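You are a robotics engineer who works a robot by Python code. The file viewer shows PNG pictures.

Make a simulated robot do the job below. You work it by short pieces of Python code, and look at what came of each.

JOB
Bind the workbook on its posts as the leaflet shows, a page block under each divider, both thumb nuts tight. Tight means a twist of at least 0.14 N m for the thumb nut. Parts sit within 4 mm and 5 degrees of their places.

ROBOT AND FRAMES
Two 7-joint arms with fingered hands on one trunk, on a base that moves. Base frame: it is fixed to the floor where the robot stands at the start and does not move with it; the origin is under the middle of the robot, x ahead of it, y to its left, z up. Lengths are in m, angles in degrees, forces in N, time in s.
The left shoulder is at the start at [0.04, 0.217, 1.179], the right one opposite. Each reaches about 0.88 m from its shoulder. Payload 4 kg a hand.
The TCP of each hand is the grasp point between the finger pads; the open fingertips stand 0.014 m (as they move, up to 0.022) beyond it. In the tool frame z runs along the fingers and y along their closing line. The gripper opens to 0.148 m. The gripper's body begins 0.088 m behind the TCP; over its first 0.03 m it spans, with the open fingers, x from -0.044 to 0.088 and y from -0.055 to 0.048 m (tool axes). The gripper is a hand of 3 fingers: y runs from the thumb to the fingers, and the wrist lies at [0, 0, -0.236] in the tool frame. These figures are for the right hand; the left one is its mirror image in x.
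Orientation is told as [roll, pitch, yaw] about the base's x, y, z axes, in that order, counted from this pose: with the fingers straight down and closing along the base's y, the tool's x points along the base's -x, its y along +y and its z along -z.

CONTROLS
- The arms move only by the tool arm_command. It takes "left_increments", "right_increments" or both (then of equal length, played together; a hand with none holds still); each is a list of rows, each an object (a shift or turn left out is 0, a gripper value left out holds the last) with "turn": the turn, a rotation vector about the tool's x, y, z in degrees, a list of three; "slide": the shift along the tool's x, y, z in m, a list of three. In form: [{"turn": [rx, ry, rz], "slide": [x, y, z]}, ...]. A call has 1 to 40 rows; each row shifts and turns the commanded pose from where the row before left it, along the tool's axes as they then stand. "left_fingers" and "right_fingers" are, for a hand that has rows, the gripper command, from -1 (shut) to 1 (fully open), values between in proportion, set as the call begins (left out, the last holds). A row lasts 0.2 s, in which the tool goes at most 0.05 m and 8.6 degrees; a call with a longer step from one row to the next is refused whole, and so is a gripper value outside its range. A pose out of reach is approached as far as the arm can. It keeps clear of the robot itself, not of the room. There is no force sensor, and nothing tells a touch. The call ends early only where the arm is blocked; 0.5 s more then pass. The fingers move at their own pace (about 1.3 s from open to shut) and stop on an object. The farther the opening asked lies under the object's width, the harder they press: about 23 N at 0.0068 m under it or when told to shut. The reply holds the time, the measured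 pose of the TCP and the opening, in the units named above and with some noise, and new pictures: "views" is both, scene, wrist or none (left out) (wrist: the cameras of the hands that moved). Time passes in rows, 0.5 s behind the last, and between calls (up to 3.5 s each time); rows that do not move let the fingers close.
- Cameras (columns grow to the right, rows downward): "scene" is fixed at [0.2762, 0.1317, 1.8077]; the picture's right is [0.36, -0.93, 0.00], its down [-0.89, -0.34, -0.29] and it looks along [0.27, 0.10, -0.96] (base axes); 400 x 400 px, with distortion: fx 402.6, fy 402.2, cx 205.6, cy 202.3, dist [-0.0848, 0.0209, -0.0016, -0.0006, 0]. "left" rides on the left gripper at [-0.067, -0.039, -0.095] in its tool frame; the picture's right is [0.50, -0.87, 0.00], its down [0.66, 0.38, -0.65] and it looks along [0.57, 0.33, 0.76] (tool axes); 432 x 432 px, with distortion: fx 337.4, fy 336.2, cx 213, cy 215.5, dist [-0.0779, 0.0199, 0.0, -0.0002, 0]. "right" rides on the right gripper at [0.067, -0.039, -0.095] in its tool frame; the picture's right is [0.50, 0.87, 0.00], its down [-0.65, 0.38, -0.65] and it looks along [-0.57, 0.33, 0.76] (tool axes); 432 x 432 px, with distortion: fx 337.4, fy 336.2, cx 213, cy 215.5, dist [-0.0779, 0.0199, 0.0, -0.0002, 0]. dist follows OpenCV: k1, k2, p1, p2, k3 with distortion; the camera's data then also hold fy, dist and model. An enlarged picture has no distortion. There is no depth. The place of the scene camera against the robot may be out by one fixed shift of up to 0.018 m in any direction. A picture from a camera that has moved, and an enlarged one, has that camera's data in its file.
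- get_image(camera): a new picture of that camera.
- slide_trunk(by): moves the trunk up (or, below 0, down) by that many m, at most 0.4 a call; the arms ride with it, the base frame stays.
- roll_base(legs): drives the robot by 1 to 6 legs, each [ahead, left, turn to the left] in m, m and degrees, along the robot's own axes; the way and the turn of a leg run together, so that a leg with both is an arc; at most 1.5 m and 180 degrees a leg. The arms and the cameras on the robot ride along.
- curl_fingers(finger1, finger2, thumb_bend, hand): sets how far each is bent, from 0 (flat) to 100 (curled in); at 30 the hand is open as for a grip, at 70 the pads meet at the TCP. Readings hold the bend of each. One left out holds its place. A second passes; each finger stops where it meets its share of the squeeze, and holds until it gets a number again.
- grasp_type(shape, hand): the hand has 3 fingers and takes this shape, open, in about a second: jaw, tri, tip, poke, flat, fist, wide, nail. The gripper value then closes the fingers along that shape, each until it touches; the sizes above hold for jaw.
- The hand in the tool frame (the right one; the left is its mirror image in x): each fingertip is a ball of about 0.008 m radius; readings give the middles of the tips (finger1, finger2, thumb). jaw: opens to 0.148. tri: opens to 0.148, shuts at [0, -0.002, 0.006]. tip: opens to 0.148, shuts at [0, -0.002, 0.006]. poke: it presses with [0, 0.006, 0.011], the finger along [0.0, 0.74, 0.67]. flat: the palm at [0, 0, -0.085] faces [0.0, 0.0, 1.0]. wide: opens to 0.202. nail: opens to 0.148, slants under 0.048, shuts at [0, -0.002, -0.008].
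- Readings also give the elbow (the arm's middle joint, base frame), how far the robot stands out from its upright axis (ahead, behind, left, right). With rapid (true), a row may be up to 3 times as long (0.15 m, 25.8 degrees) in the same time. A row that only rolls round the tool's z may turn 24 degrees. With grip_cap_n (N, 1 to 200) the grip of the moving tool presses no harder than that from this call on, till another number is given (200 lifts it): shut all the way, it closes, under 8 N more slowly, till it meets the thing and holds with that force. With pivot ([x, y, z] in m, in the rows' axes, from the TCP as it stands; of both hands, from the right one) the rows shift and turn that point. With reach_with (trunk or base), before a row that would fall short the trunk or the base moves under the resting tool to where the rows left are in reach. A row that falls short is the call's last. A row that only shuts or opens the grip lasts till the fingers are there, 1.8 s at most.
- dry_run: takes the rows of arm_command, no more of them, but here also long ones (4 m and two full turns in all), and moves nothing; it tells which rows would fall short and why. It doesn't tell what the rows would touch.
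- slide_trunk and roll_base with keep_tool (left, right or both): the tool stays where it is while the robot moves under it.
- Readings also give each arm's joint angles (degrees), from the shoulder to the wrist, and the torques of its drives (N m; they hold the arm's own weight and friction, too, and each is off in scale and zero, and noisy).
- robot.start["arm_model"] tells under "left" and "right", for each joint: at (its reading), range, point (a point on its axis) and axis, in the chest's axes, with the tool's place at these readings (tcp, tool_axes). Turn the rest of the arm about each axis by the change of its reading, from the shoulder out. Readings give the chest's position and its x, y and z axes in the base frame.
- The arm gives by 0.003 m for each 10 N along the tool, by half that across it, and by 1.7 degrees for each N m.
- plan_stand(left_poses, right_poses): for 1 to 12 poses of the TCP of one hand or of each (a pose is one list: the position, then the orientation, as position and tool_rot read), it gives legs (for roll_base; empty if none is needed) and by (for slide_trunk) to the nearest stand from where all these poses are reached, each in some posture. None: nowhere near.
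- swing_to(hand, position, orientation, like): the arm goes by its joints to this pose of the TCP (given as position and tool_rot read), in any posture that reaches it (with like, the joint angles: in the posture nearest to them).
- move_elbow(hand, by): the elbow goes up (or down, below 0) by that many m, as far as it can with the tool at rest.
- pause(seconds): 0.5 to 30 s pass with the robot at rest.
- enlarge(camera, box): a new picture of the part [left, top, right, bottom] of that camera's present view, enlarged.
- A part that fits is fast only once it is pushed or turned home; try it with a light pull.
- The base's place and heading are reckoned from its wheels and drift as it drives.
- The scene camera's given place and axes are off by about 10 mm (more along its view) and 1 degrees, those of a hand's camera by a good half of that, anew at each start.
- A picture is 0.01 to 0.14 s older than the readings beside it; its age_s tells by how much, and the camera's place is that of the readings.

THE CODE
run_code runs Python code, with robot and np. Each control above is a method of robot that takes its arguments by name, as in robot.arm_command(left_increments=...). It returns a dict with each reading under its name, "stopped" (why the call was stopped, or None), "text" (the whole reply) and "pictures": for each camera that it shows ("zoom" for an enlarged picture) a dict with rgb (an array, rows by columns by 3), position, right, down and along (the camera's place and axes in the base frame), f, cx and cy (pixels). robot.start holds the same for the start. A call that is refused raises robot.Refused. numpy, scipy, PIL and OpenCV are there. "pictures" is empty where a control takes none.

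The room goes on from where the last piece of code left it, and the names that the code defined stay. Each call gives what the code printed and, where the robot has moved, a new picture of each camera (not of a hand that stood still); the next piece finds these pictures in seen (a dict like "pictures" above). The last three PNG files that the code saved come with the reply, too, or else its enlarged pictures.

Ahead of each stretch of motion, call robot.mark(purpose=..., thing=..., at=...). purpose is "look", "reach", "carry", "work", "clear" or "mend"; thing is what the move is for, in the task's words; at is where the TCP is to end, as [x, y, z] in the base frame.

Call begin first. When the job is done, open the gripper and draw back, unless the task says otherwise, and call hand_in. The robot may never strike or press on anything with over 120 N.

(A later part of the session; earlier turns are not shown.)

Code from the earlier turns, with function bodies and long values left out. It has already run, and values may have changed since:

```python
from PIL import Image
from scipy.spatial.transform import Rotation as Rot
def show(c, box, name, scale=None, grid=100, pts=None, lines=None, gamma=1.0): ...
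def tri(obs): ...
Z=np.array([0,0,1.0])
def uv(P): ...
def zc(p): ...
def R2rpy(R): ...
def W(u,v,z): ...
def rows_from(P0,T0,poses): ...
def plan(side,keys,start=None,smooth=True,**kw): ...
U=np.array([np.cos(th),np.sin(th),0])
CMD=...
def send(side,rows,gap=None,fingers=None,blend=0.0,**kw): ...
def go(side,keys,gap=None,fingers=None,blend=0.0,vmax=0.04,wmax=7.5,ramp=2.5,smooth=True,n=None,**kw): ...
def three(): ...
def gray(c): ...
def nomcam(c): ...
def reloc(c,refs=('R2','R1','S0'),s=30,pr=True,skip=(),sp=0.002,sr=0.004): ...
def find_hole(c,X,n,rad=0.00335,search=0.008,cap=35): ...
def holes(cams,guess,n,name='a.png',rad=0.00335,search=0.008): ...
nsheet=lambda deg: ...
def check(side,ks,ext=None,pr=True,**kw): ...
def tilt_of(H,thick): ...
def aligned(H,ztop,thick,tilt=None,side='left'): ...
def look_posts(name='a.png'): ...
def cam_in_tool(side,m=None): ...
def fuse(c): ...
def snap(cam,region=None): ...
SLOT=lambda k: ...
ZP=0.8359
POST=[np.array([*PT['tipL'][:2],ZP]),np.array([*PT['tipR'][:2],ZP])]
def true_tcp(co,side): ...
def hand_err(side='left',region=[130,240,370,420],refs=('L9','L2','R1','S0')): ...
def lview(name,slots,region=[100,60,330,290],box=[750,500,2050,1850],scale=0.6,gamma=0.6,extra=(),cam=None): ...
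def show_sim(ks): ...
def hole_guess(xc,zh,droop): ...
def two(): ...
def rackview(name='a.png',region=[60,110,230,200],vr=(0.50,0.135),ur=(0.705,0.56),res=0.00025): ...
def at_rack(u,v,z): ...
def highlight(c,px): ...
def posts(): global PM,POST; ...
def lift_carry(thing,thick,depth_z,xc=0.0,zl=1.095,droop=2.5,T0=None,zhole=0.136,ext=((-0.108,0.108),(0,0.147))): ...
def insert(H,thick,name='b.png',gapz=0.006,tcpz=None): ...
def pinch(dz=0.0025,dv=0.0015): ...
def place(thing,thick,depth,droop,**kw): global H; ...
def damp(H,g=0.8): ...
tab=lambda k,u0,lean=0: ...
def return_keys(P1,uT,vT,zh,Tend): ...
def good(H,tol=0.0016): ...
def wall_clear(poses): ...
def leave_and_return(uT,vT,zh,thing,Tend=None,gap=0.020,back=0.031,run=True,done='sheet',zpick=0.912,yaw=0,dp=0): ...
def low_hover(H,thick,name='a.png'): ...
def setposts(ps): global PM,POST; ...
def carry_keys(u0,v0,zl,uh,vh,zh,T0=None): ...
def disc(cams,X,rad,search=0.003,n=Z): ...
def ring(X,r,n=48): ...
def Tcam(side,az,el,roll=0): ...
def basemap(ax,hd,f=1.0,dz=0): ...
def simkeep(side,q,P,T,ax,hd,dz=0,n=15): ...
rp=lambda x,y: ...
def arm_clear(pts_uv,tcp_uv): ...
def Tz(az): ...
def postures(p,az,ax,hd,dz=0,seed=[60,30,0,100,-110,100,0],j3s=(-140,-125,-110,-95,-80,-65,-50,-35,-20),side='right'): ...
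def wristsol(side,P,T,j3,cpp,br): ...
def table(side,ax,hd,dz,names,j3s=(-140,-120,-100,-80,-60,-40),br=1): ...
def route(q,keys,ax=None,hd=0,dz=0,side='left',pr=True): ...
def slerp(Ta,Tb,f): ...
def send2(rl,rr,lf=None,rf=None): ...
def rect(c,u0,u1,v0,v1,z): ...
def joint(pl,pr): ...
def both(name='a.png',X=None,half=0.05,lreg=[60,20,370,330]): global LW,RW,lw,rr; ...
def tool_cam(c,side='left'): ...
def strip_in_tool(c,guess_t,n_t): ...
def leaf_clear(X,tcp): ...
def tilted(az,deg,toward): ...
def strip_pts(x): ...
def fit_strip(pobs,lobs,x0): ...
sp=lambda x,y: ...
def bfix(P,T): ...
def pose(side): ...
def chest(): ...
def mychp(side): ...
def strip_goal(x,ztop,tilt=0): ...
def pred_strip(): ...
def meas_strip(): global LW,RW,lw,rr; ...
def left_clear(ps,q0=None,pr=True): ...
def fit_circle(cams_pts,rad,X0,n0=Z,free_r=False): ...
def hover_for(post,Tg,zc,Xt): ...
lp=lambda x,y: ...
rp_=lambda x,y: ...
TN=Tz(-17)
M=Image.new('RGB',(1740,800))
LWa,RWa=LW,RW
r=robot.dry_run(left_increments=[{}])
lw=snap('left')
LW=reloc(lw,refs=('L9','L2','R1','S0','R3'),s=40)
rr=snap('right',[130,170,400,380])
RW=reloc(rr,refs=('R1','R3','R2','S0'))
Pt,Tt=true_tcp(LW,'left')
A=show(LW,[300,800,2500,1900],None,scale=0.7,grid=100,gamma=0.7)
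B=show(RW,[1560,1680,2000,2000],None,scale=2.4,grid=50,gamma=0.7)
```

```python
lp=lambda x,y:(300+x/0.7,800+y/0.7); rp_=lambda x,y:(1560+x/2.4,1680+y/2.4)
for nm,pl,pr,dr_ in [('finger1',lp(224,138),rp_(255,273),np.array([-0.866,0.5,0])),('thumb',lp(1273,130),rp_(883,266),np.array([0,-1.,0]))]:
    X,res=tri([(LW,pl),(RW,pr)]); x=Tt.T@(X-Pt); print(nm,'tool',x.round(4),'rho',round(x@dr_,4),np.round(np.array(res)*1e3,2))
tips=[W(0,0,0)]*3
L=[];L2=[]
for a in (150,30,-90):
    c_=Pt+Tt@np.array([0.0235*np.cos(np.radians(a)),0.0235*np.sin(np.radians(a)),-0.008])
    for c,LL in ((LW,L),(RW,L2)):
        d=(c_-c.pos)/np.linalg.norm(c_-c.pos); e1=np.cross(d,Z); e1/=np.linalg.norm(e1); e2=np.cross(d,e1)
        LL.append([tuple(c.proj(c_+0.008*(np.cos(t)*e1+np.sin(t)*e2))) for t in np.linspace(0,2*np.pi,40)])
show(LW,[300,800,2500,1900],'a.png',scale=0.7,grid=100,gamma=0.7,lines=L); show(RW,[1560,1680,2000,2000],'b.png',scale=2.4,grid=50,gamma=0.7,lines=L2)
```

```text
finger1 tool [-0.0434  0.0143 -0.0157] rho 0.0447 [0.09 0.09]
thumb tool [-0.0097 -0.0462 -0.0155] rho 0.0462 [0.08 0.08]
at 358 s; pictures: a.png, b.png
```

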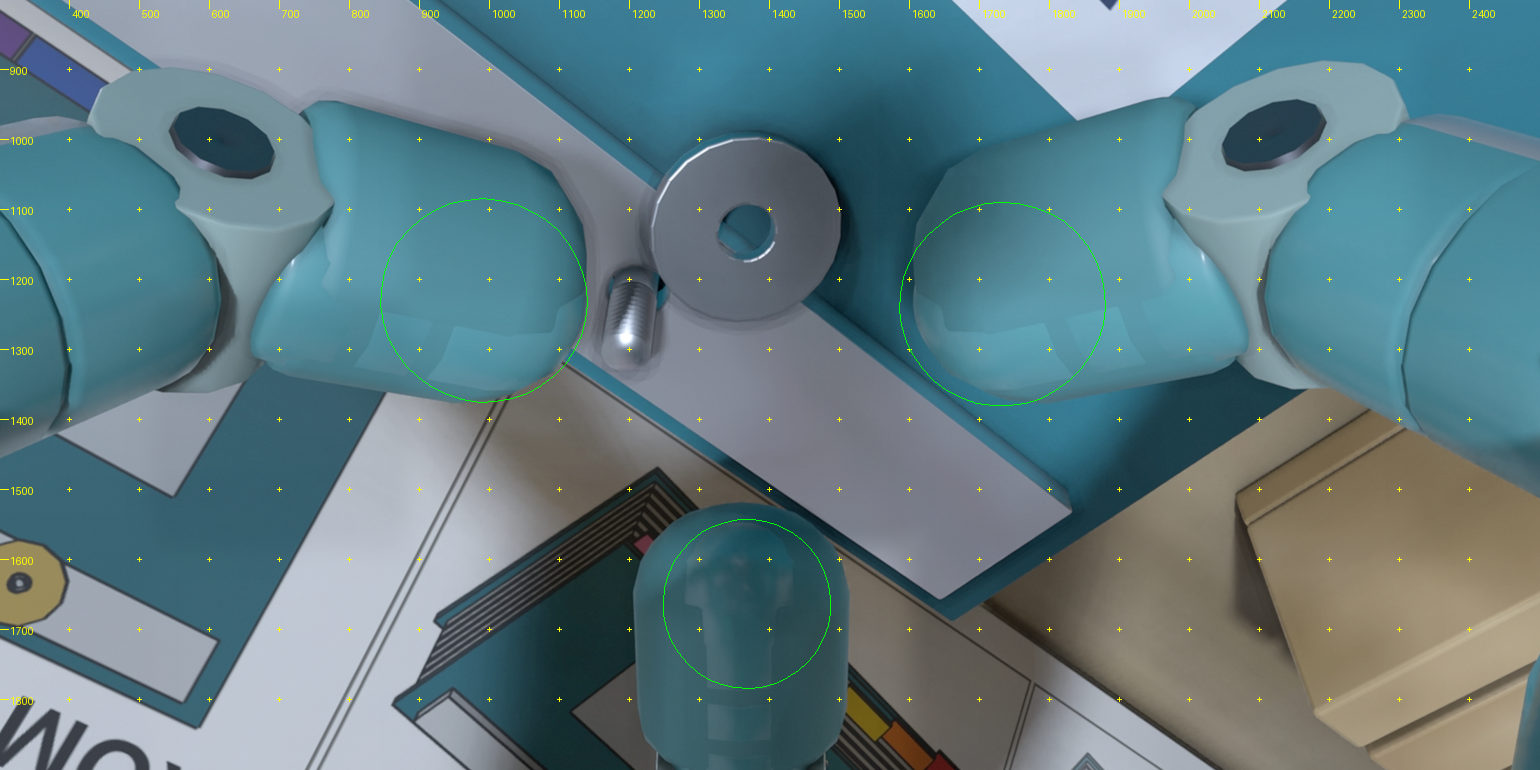

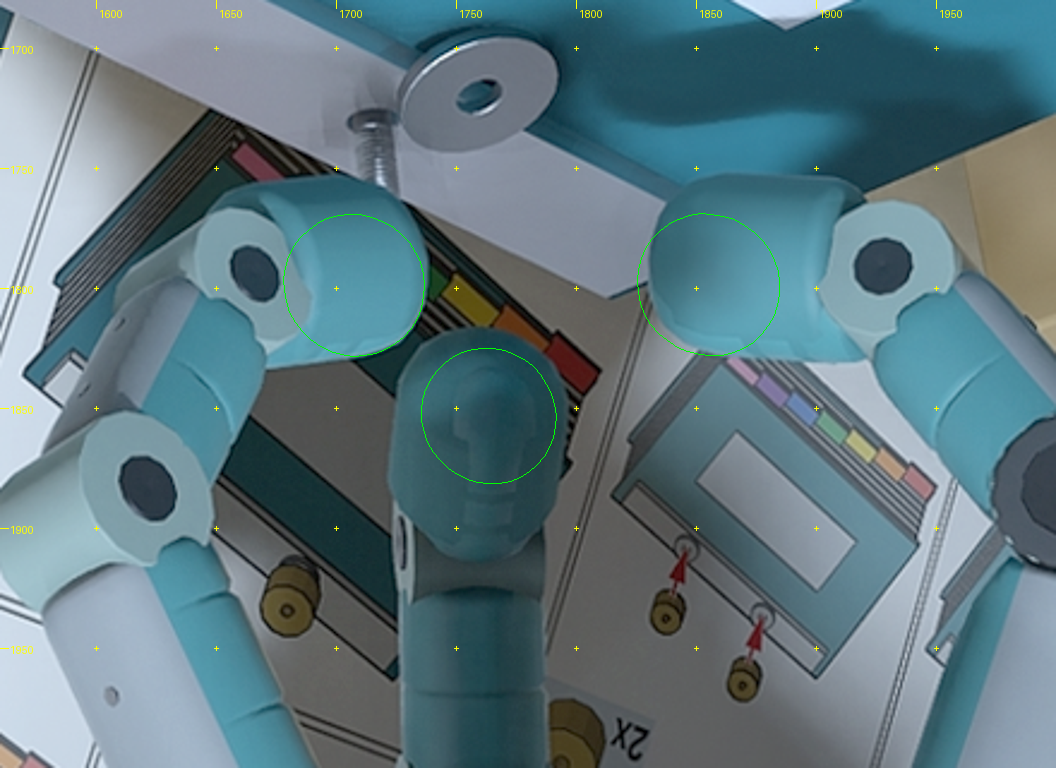

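```python
rr=snap('right',[130,60,400,380]); RW=reloc(rr,refs=('R1','R3','R2','S0'))
ss=snap('scene',[300,200,372,290]); SW=nomcam(ss)
W1=W(0.5631,-0.1871,0.7667)
def frame_lines(c,z): return [[tuple(c.proj(W(*p))) for p in ((0.519,-0.09,z),(0.519,-0.148,z),(0.62,-0.148,z))],[tuple(c.proj(W(0.519,-0.148,zz))) for zz in (0.761,z)],[tuple(c.proj(x)) for x in ring(W1,0.01)],rect(c,0.471,0.5715,-0.2085,-0.1774,0.7645)]
q=RW.proj(W(0.54,-0.17,0.77)); show(RW,[q[0]-230,q[1]-200,q[0]+270,q[1]+200],'a.png',scale=2.6,grid=50,gamma=0.6,lines=frame_lines(RW,0.783))
q=SW.proj(W(0.54,-0.17,0.77)); show(SW,[q[0]-130,q[1]-130,q[0]+130,q[1]+130],'b.png',scale=3.6,grid=50,gamma=0.6,lines=frame_lines(SW,0.783))
```

```text
right reloc 35 inl 34 med px 0.32 shift uvz mm [-0.2 -0.8 -0. ] deg [ 0.    0.05 -0.12]
at 358 s; pictures: a.png, b.png
```

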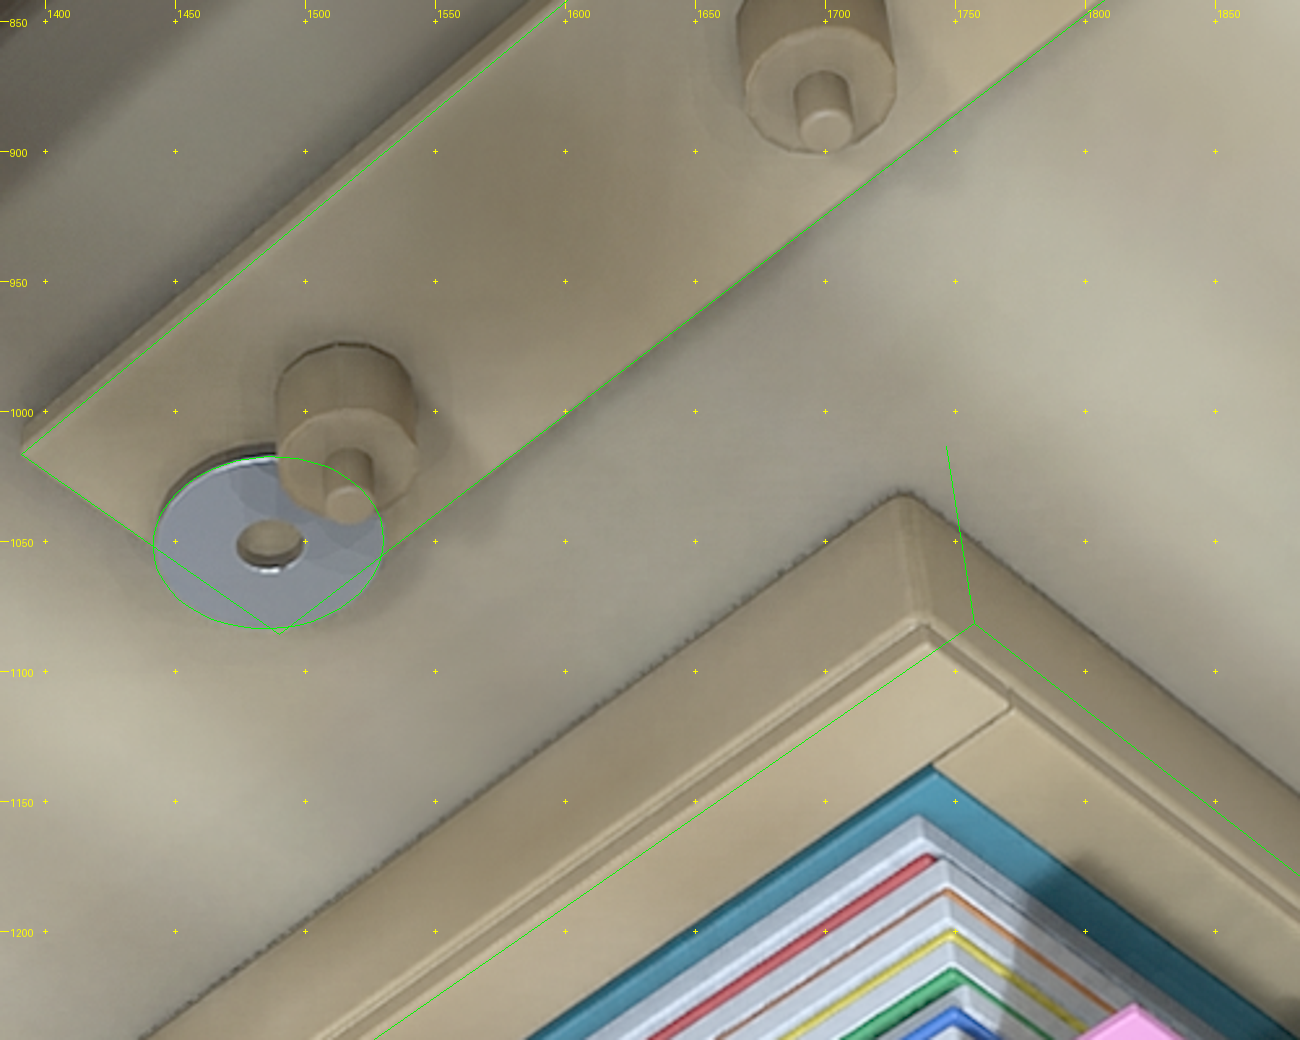

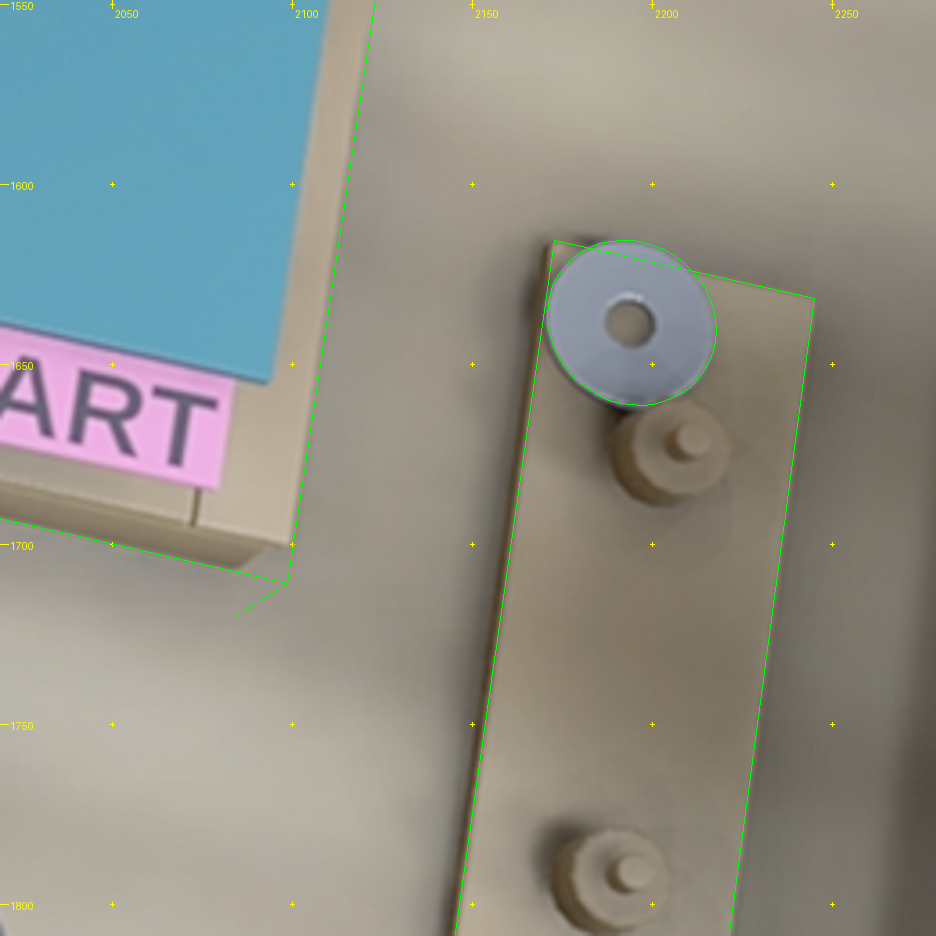

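```python
TB=tilted(-30,12.5,210)
EO=W(0.0012,0.0012,0.0005)
robot.mark(purpose='mend',thing='washer',at=W(0.654,0.0184,0.824).tolist())
r=go('left',[(W(0.6535,0.019,0.840)+EO,TB),(W(0.654,0.0188,0.827)+EO,TB)],vmax=0.006,wmax=6,ramp=1)
def look(X=None,half=0.04,name='a.png',reloc_left=True,box=[700,700,2100,1900]):
    global LW,RW,lw,rr,Pt,Tt
    lw=snap('left'); LW=reloc(lw,refs=('L9','L2','R1','S0','R3'),s=40) if reloc_left else nomcam(lw)
    rr=snap('right',[60,60,400,380]); RW=reloc(rr,refs=('R1','R3','R2','S0'),pr=False)
    Pt,Tt=true_tcp(LW,'left'); print('true tcp',uv(Pt),'true-cmd',(uv(Pt-CMD['left'][0])*1e3).round(1))
    X=Pt if X is None else X
    q=RW.proj(X); hf=int(half*RW.f/np.linalg.norm(X-RW.pos)); x0,y0=int(q[0])-hf,int(q[1])-hf
    sc=780/(box[2]-box[0]); a=show(LW,box,None,scale=sc,grid=100,gamma=0.7); b=show(RW,[x0,y0,x0+2*hf,y0+2*hf],None,scale=780/(2*hf),grid=0,gamma=0.7).rotate(180)
    M=Image.new('RGB',(1564,780)); M.paste(a,(0,0)); M.paste(b,(784,0)); M.save(name)
    global lp,rp_
    lp=lambda x,y:(box[0]+(x+0.5)/sc-0.5,box[1]+(y+0.5)/sc-0.5); rp_=lambda x,y:(x0+(779-(x-784)+0.5)*2*hf/780-0.5,y0+(779-y+0.5)*2*hf/780-0.5)
look()
```

```text
t 359.5 n 7 left uvz [0.6546 0.0187 0.8282] err mm [-0.6 -1.3  0.7] deg [-0.09 -0.15  0.27] gap 0.0295 trunk 0.036
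   q [33.4, 72.7, -78.6, 126.1, 66.0, -89.6, 102.4] elb [0.631 0.246 1.19 ] tq [6.32, 8.7, 3.71, 2.76, -0.22, -0.05, -0.09]
   tips [[-0.021, 0.012, -0.0083], [0.0195, 0.0107, -0.0082], [-0.0005, -0.0227, -0.0079]] [67.0, 67.0, 56.0]
left reloc 44 inl 44 med px 0.34 shift uvz mm [-0.6 -0.1  0.9] deg [ 0.03  0.04 -0.02]
true tcp [0.6539 0.0194 0.8287] true-cmd [-1.3 -0.6  1.2]
at 359 s; pictures: scene, left, a.png
```

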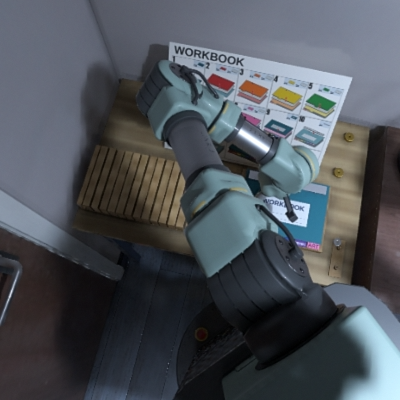

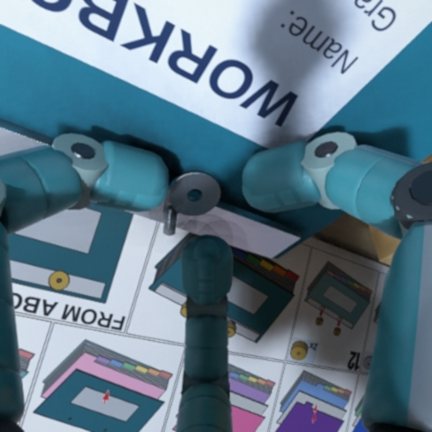

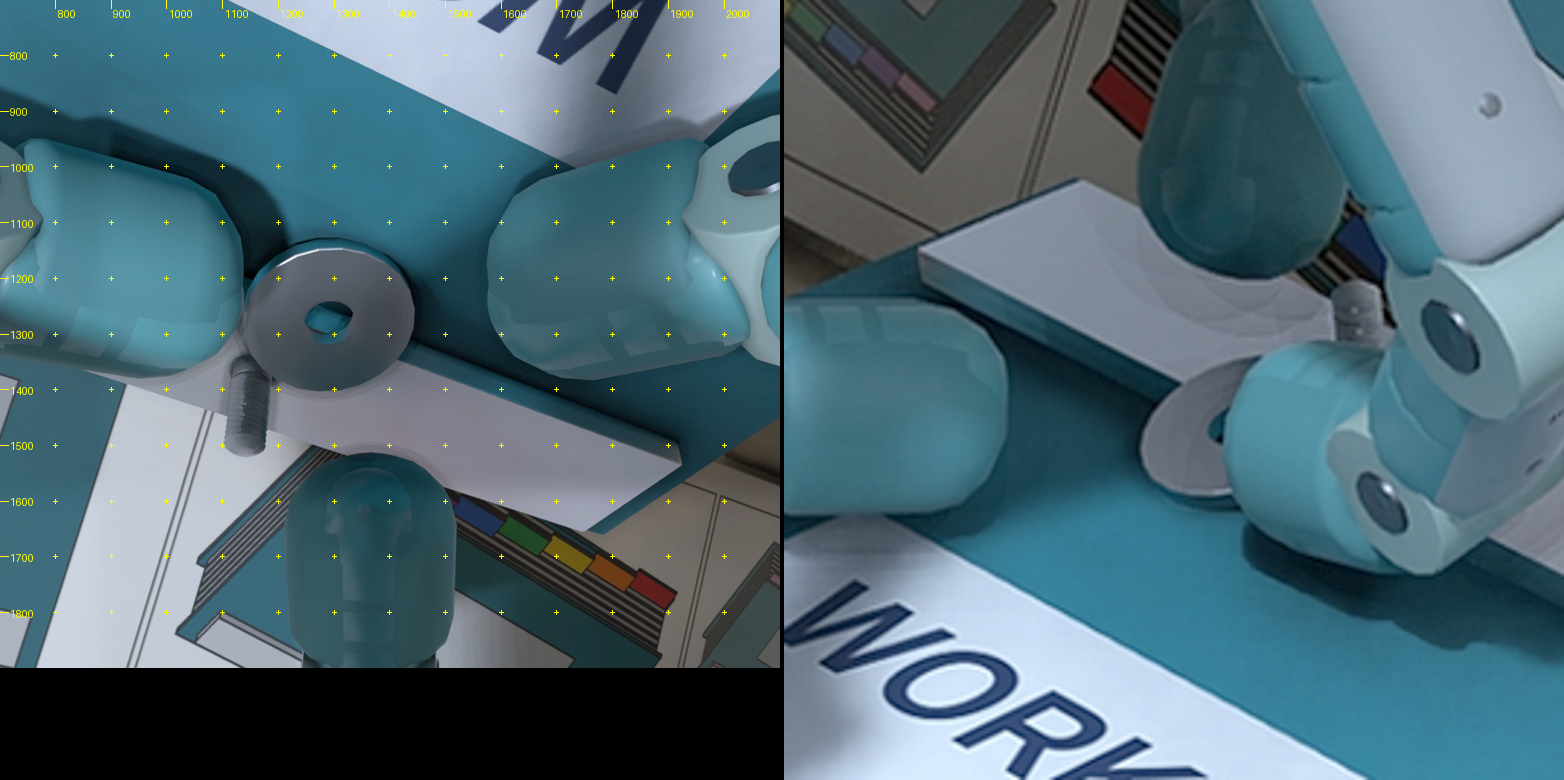

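```python
P,T=CMD['left']
send('left',rows_from(P,T,[(P-Z*0.003,T),(P-Z*0.0055,T)]))
look()
```

```text
t 360.2 n 2 left uvz [0.6527 0.0194 0.8225] err mm [-2.5 -0.6  0.5] deg [-0.13 -0.23  0.25] gap 0.0295 trunk 0.036
   q [32.8, 72.2, -78.8, 125.3, 65.0, -88.8, 102.2] elb [0.631 0.242 1.186] tq [6.81, 9.02, 3.91, 2.61, -0.13, -0.13, -0.02]
   tips [[-0.021, 0.012, -0.0083], [0.0195, 0.0107, -0.0082], [-0.0005, -0.0227, -0.0079]] [67.0, 67.0, 56.0]
left reloc 41 inl 41 med px 0.46 shift uvz mm [0.5 0.2 0.2] deg [-0.02  0.04 -0.04]
true tcp [0.6535 0.0198 0.8227] true-cmd [-1.7 -0.2  0.7]
at 360 s; pictures: scene, left, a.png
```

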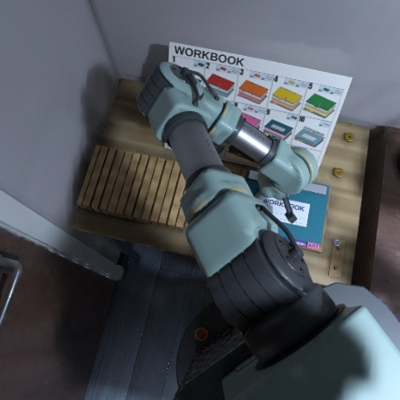

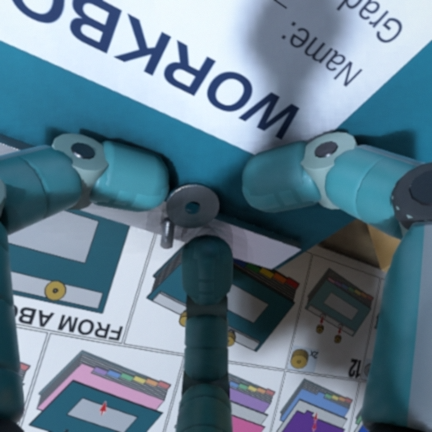

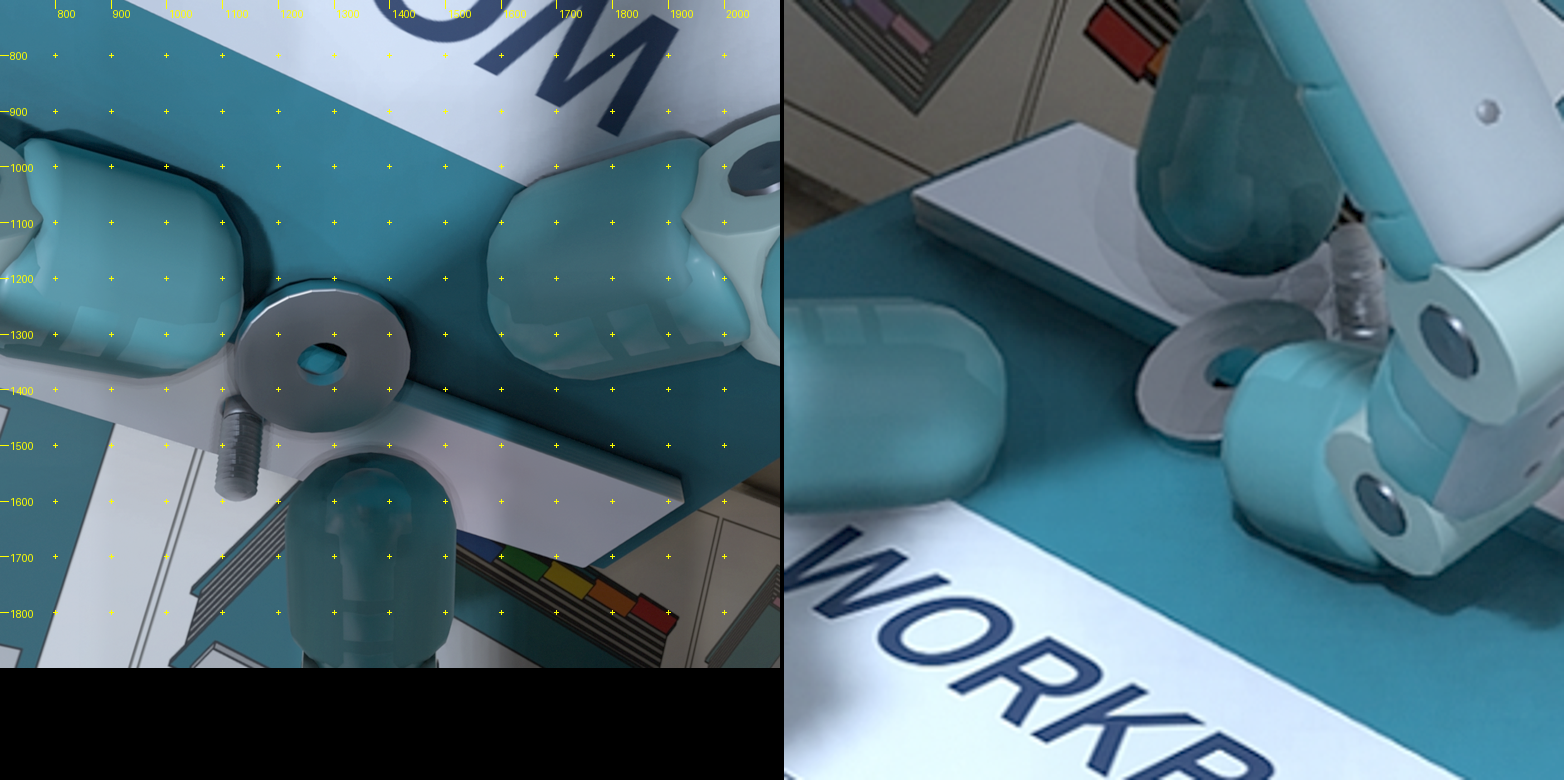

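```python
P,T=CMD['left']; z_prev=Pt[2]
send('left',rows_from(P,T,[(P-Z*0.0025,T)]))
look(); print('moved mm',(z_prev-Pt[2])*1e3)
```

```text
t 360.7 n 1 left uvz [0.6544 0.0195 0.8211] err mm [-0.8 -0.5  1.6] deg [-0.13 -0.23  0.25] gap 0.0295 trunk 0.036
   q [32.8, 72.1, -78.8, 125.0, 64.9, -88.7, 102.1] elb [0.631 0.245 1.184] tq [6.6, 8.65, 3.43, 2.53, -0.1, -0.05, -0.09]
   tips [[-0.021, 0.012, -0.0083], [0.0195, 0.0107, -0.0082], [-0.0005, -0.0227, -0.0079]] [67.0, 67.0, 56.0]
left reloc 38 inl 38 med px 0.36 shift uvz mm [-0.7  0.2  0.8] deg [ 0.01  0.01 -0.07]
true tcp [0.6539 0.0195 0.8214] true-cmd [-1.3 -0.5  1.9]
moved mm 1.3363477492447373
at 361 s; pictures: scene, a.png
```

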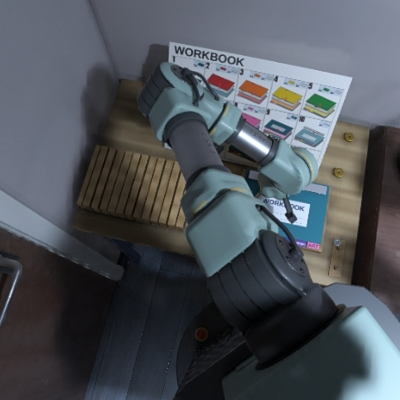

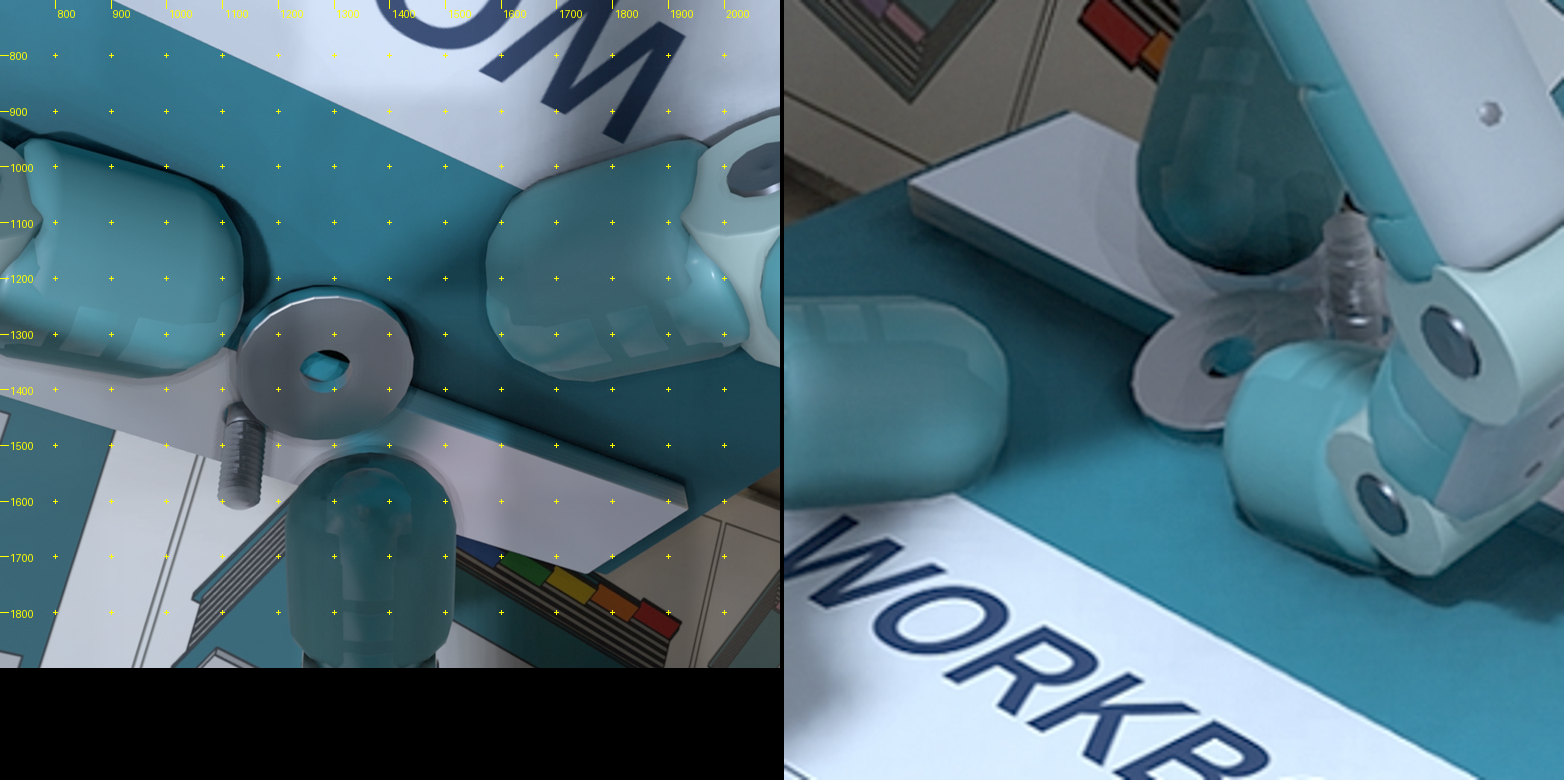

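```python
P,T=CMD['left']
send('left',rows_from(P,T,[(P-Z*0.0004,T)]*4),gap=0.007,grip_cap_n=5)
look()
```

```text
t 362.1 n 4 left uvz [0.6543 0.019  0.8196] err mm [-0.9 -1.   0.5] deg [-0.13 -0.23  0.25] gap 0.0153 trunk 0.036
   q [32.7, 72.0, -78.8, 124.8, 64.7, -88.5, 102.0] elb [0.633 0.242 1.182] tq [6.88, 9.86, 3.51, 2.96, -0.17, -0.06, -0.06]
   tips [[-0.0137, 0.0068, -0.0094], [0.0124, 0.0076, -0.0086], [0.0008, -0.0154, -0.0094]] [72.0, 72.0, 59.0]
left reloc 36 inl 36 med px 0.37 shift uvz mm [-0.1  0.3  0.7] deg [ 0.    0.02 -0.08]
true tcp [0.6539 0.0192 0.8202] true-cmd [-1.3 -0.8  1.1]
at 362 s; pictures: scene, left, a.png
```

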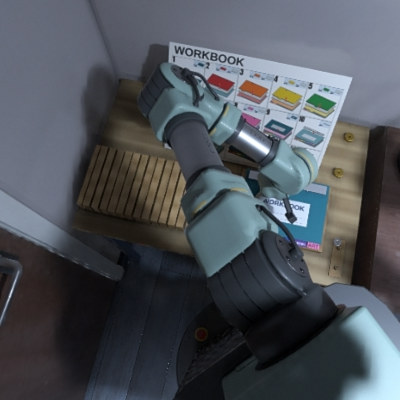

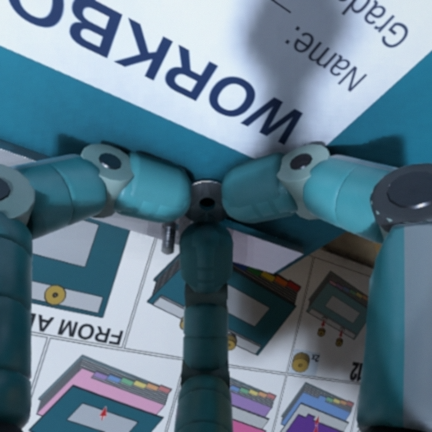

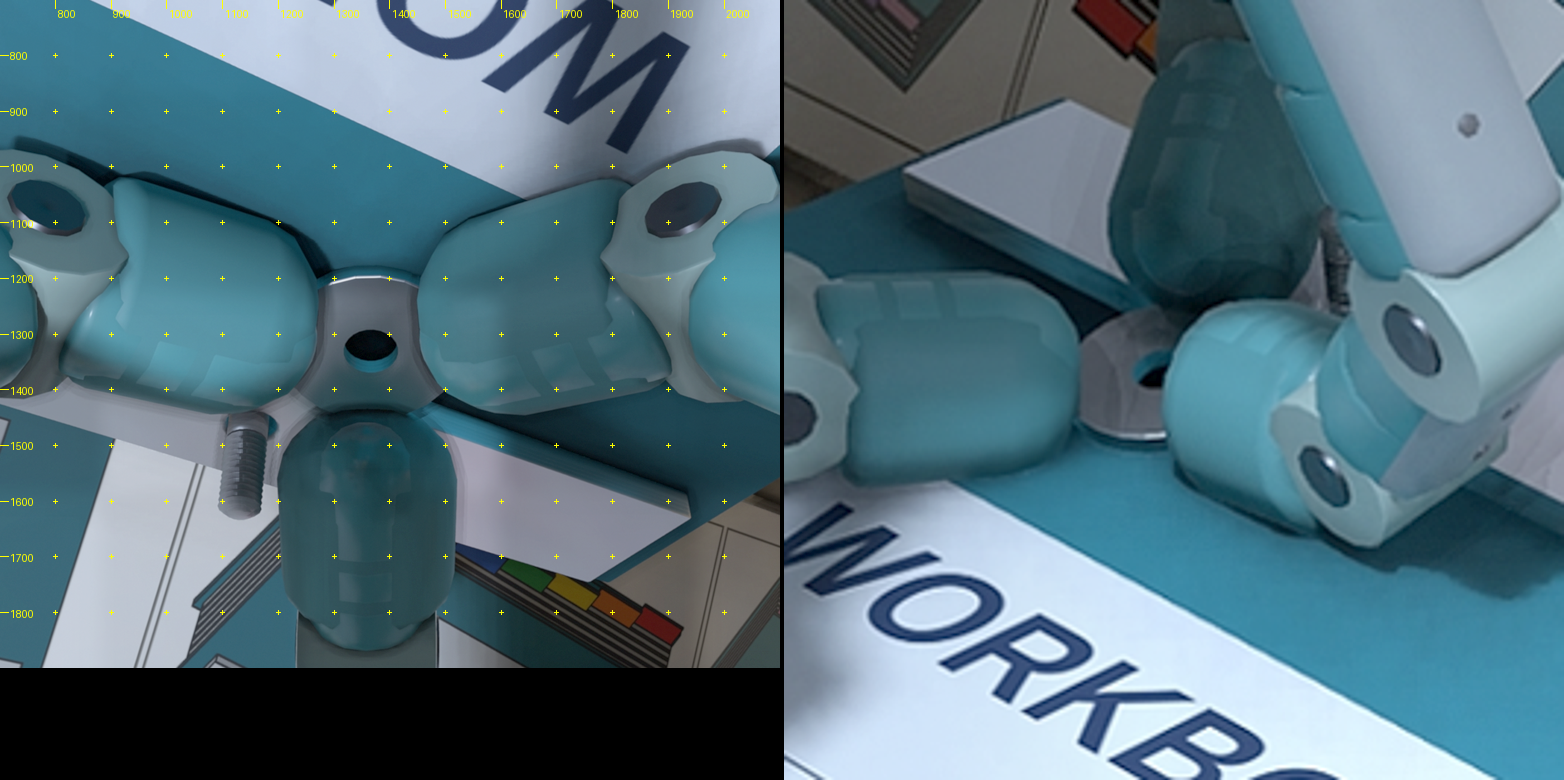

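```python
P,T=CMD['left']
send('left',rows_from(P,T,[(P+Z*h,T) for h in (0.002,0.005,0.009)]))
look()
```

```text
t 363.2 n 3 left uvz [0.6539 0.0192 0.8288] err mm [-1.3 -0.8  0.7] deg [-0.09 -0.15  0.27] gap 0.0152 trunk 0.036
   q [33.3, 72.8, -78.5, 126.2, 66.0, -89.7, 102.5] elb [0.632 0.244 1.19 ] tq [7.11, 9.51, 4.16, 2.82, -0.01, -0.17, -0.05]
   tips [[-0.0137, 0.0068, -0.0094], [0.0124, 0.0076, -0.0086], [0.0003, -0.0156, -0.0072]] [72.0, 72.0, 59.0]
left reloc 43 inl 41 med px 0.35 shift uvz mm [-0.6  0.3  0.1] deg [ 0.03 -0.03 -0.07]
true tcp [0.6532 0.0195 0.8289] true-cmd [-2.  -0.5  0.8]
at 363 s; pictures: scene, left, a.png
```

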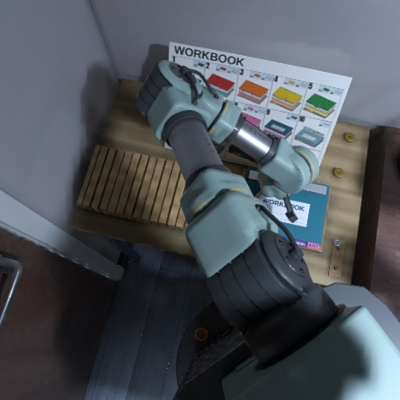

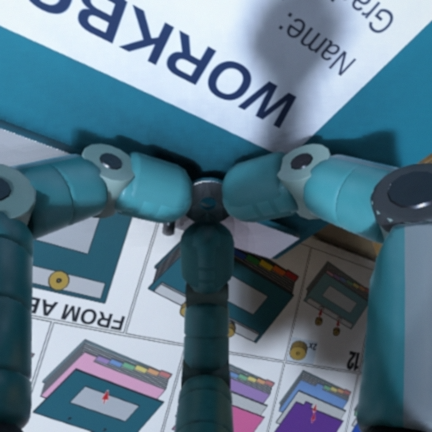

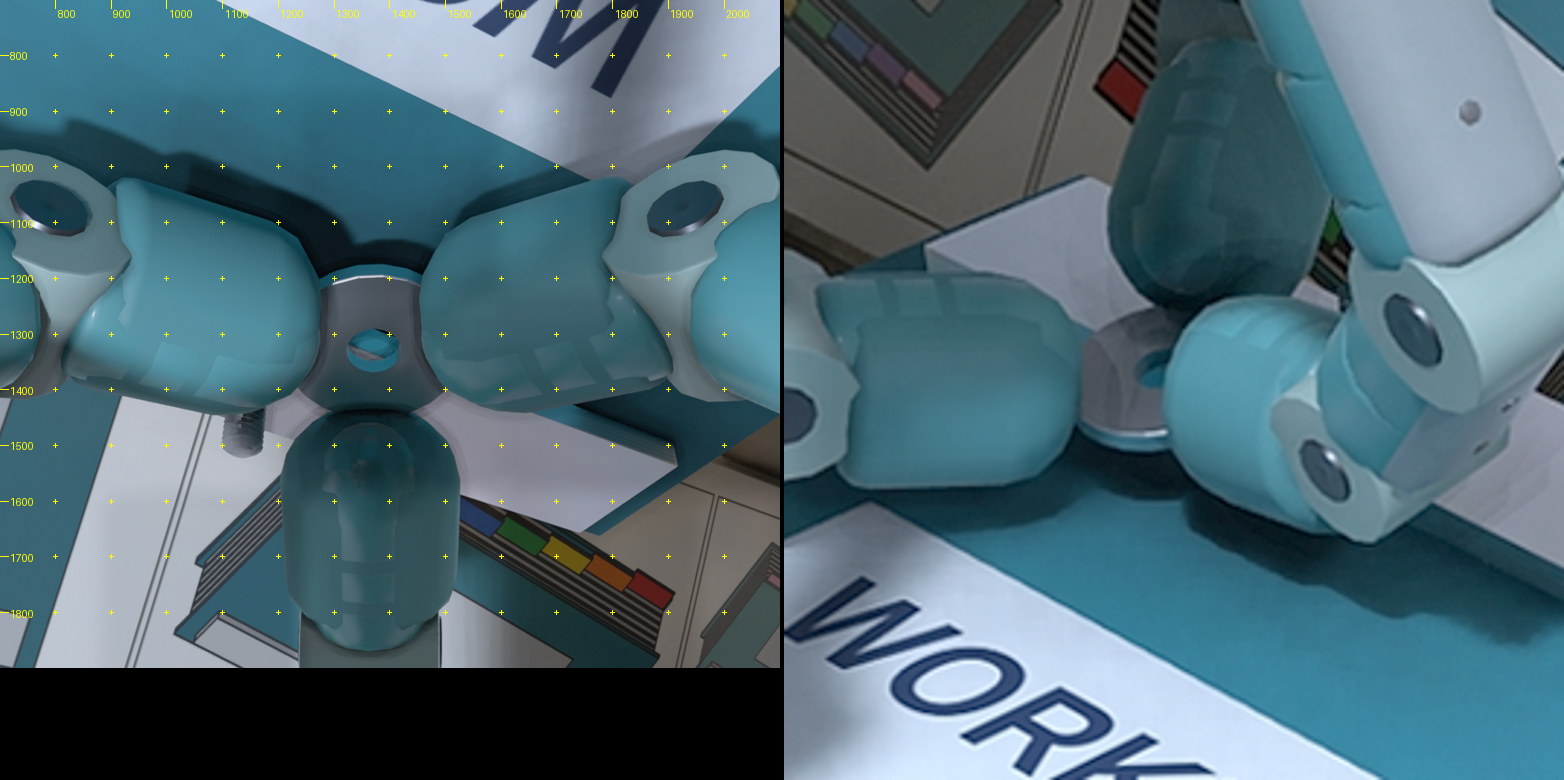

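```python
A=show(LW,[1200,1130,1560,1490],None,scale=2,grid=50,gamma=0.5); q=RW.proj(Pt); x0,y0=int(q[0])-60,int(q[1])-60
B=show(RW,[x0,y0,x0+120,y0+120],None,scale=6,grid=20,gamma=0.6)
M=Image.new('RGB',(1444,720)); M.paste(A,(0,0)); M.paste(B,(724,0)); M.save('b.png'); print(x0,y0)
```

```text
1723 1671
at 363 s; pictures: b.png
```

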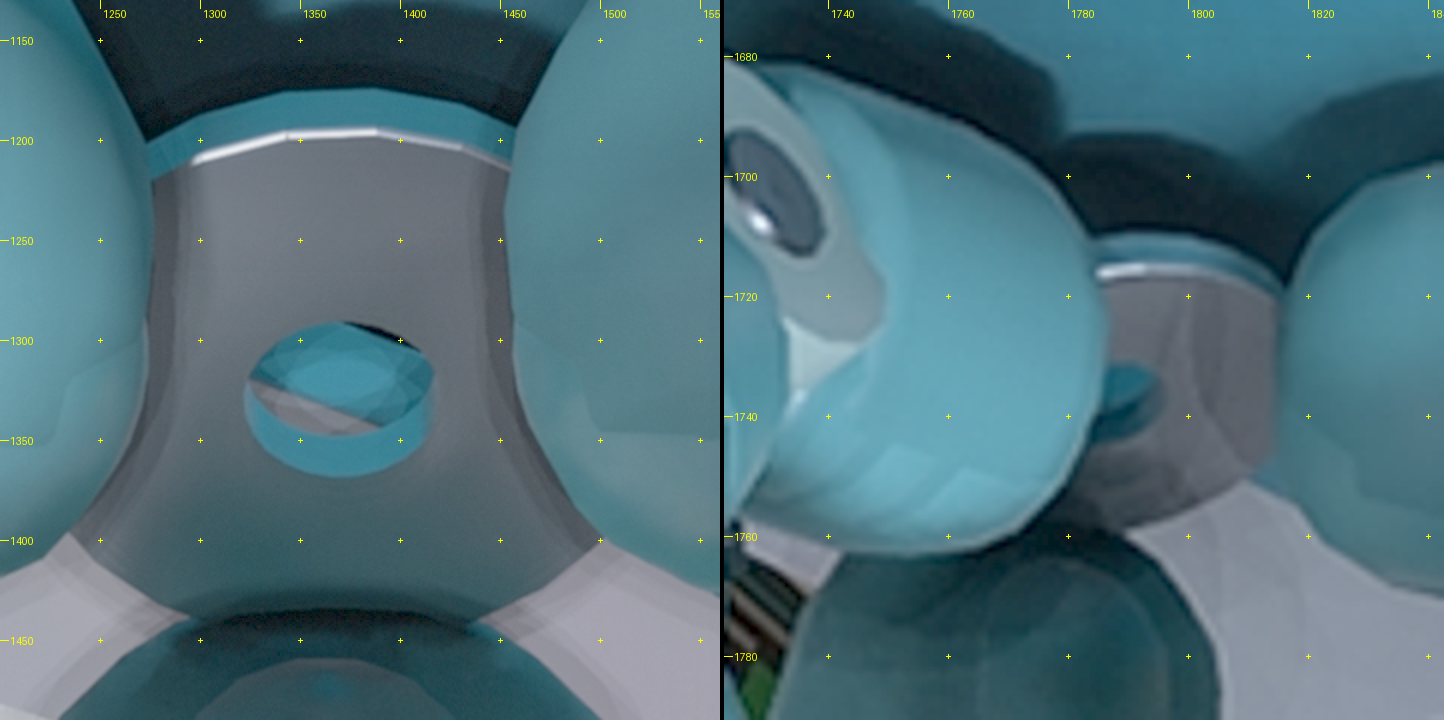

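```python
l_=lambda x,y:(1200+x/2,1130+y/2); r_=lambda x,y:(x0+(x-724)/6,y0+y/6)
C,n,f_=fit_circle([(LW,[l_(*p) for p in ((152,178),(192,160),(287,131),(377,128),(463,144),(510,166),(70,535),(130,585),(190,617),(480,622),(540,590),(598,543))],0.010),(LW,[l_(*p) for p in ((246,398),(435,395),(342,321),(342,478))],0.003),(RW,[r_(*p) for p in ((1097,269),(1170,265),(1235,276),(1278,297),(1245,482),(1190,513),(1130,531))],0.010),(RW,[r_(*p) for p in ((1162,393),(1130,364),(1110,440))],0.003)],0.01,Pt+Z*0.002,-Tt[:,2])
WT=Tt.T@(C-Pt); NT=Tt.T@n; print(uv(C),'tilt',np.degrees(uv(n)[:2]),'in tool',WT,NT,f_.round(2))
def level(T,NT):
    n=T@NT; a=np.cross(n,Z); return Rot.from_rotvec(a/np.linalg.norm(a)*np.arcsin(np.linalg.norm(a))).as_matrix()@T
P,T=CMD['left']; EO=P-Pt; Tg=level(T,NT); G=hover_for(POST[0],Tg,ZP+0.0065,WT)+EO
print(uv(G),R2rpy(Tg),uv(Tg[:,2]))
ks=[(P+Z*0.012,slerp(T,Tg,0.3)),(P+(G-P)*0.5+Z*0.0095,slerp(T,Tg,0.75)),(G,Tg)]
rows,ps=plan('left',ks,start=CMD['left'],vmax=0.008,wmax=4,ramp=1.5); print(np.array([uv(p+t_@WT-EO) for p,t_ in ps]).round(4))
```

```text
[0.6519 0.0191 0.8315] tilt [-11.9618  -4.8965] in tool [-0.0005 -0.0007 -0.0029] [ 0.0083 -0.0274 -0.9996] [-0.07 -0.11  0.02  0.04  0.05 -0.07 -0.01 -0.05 -0.02  0.03 -0.09 -0.14 -0.09 -0.17  0.03  0.04  0.01 -0.04  0.05  0.12  0.04  0.08  0.03 -0.39 -0.16 -0.16]
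[0.6753 0.0134 0.8387] [  -1.5697    0.4768 -113.2726] [-0.0195  0.021  -0.9996]
[[0.6519 0.0191 0.8342]
 [0.652  0.0191 0.8421]
 [0.6557 0.0181 0.8458]
 [0.6633 0.0157 0.8465]
 [0.6703 0.0134 0.8436]
 [0.6726 0.0127 0.8424]]
at 363 s; pictures: none, as the robot has not moved
```

```python
robot.mark(purpose='carry',thing='washer',at=(POST[0]-Z*0.01).tolist())
send('left',rows)
look(box=[1000,950,1750,1700],half=0.03)
kc=tool_cam(lw); p,sc=find_hole(kc,WT,NT,0.003,0.002); d=kc.ray(*p); WT=kc.pos+d*(WT[2]-kc.pos[2])/d[2]; print(p,sc,WT); print('off post mm',(uv(Pt+Tt@WT-POST[0])*1e3).round(2)); print(LW.proj(POST[0]-Z*0.0025),RW.proj(POST[0]))
```

```text
t 364.9 n 6 left uvz [0.6736 0.0128 0.8387] err mm [-1.7 -0.6 -0. ] deg [-0.05  0.06  0.08] gap 0.0153 trunk 0.036
   q [37.1, 76.3, -74.7, 116.8, 83.7, -76.9, 79.1] elb [0.635 0.256 1.213] tq [7.47, 9.18, 4.56, 1.74, -0.04, 0.11, -0.01]
   tips [[-0.0137, 0.0068, -0.0094], [0.0124, 0.0076, -0.0086], [0.0003, -0.0156, -0.0072]] [72.0, 72.0, 59.0]
left reloc 29 inl 28 med px 0.42 shift uvz mm [-0.7  0.   0.3] deg [ 0.07  0.03 -0.02]
true tcp [0.6728 0.0127 0.8397] true-cmd [-2.5 -0.6  1. ]
[1372.3262 1333.2873] 0.27194902 [-0.0003 -0.0006 -0.0029]
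off post mm [-0.4   0.05  6.7 ]
[1367.2166 1248.4451] [1719.0173 1769.4714]
at 365 s; pictures: scene, left, a.png
```

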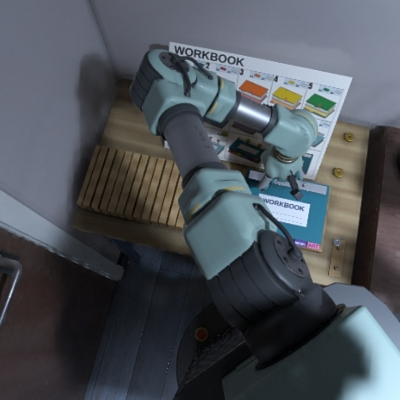

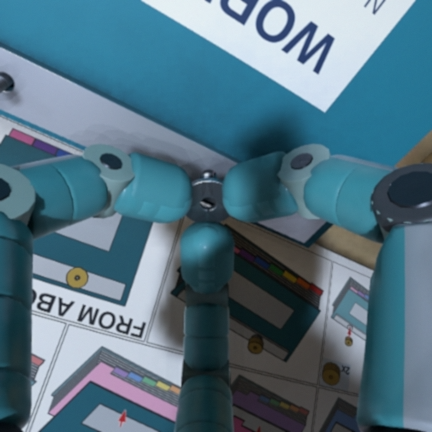

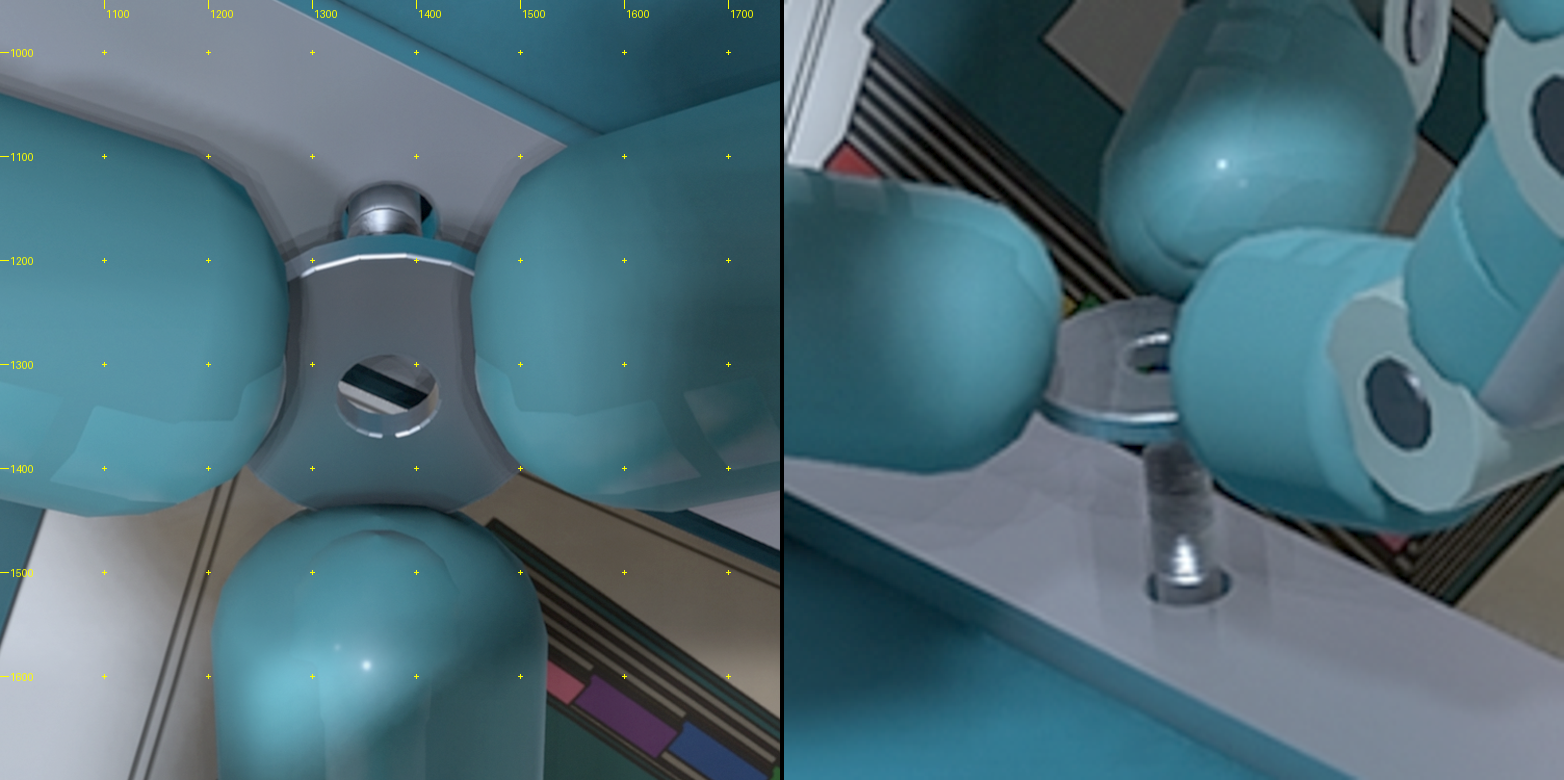

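```python
P,T=CMD['left']; d=U*0.0004
send('left',rows_from(P,T,[(P+d-Z*h,T) for h in (0.003,0.0055,0.008,0.011,0.013)]))
look(box=[1000,950,1750,1700],half=0.03)
```

```text
t 366.3 n 5 left uvz [0.6746 0.011  0.8268] err mm [-1.1 -2.3  1.1] deg [-0.05  0.06  0.08] gap 0.0154 trunk 0.036
   q [36.0, 75.1, -75.0, 114.8, 82.3, -75.3, 78.1] elb [0.634 0.25  1.204] tq [7.16, 9.73, 4.8, 1.92, -0.23, 0.07, -0.01]
   tips [[-0.0137, 0.0068, -0.0094], [0.0124, 0.0076, -0.0086], [0.0003, -0.0156, -0.0072]] [72.0, 72.0, 59.0]
left reloc 24 inl 24 med px 0.34 shift uvz mm [-0.5  1.3  0.5] deg [0.04 0.   0.04]
true tcp [0.6745 0.0128 0.8268] true-cmd [-1.2 -0.6  1. ]
at 366 s; pictures: scene, left, a.png
```

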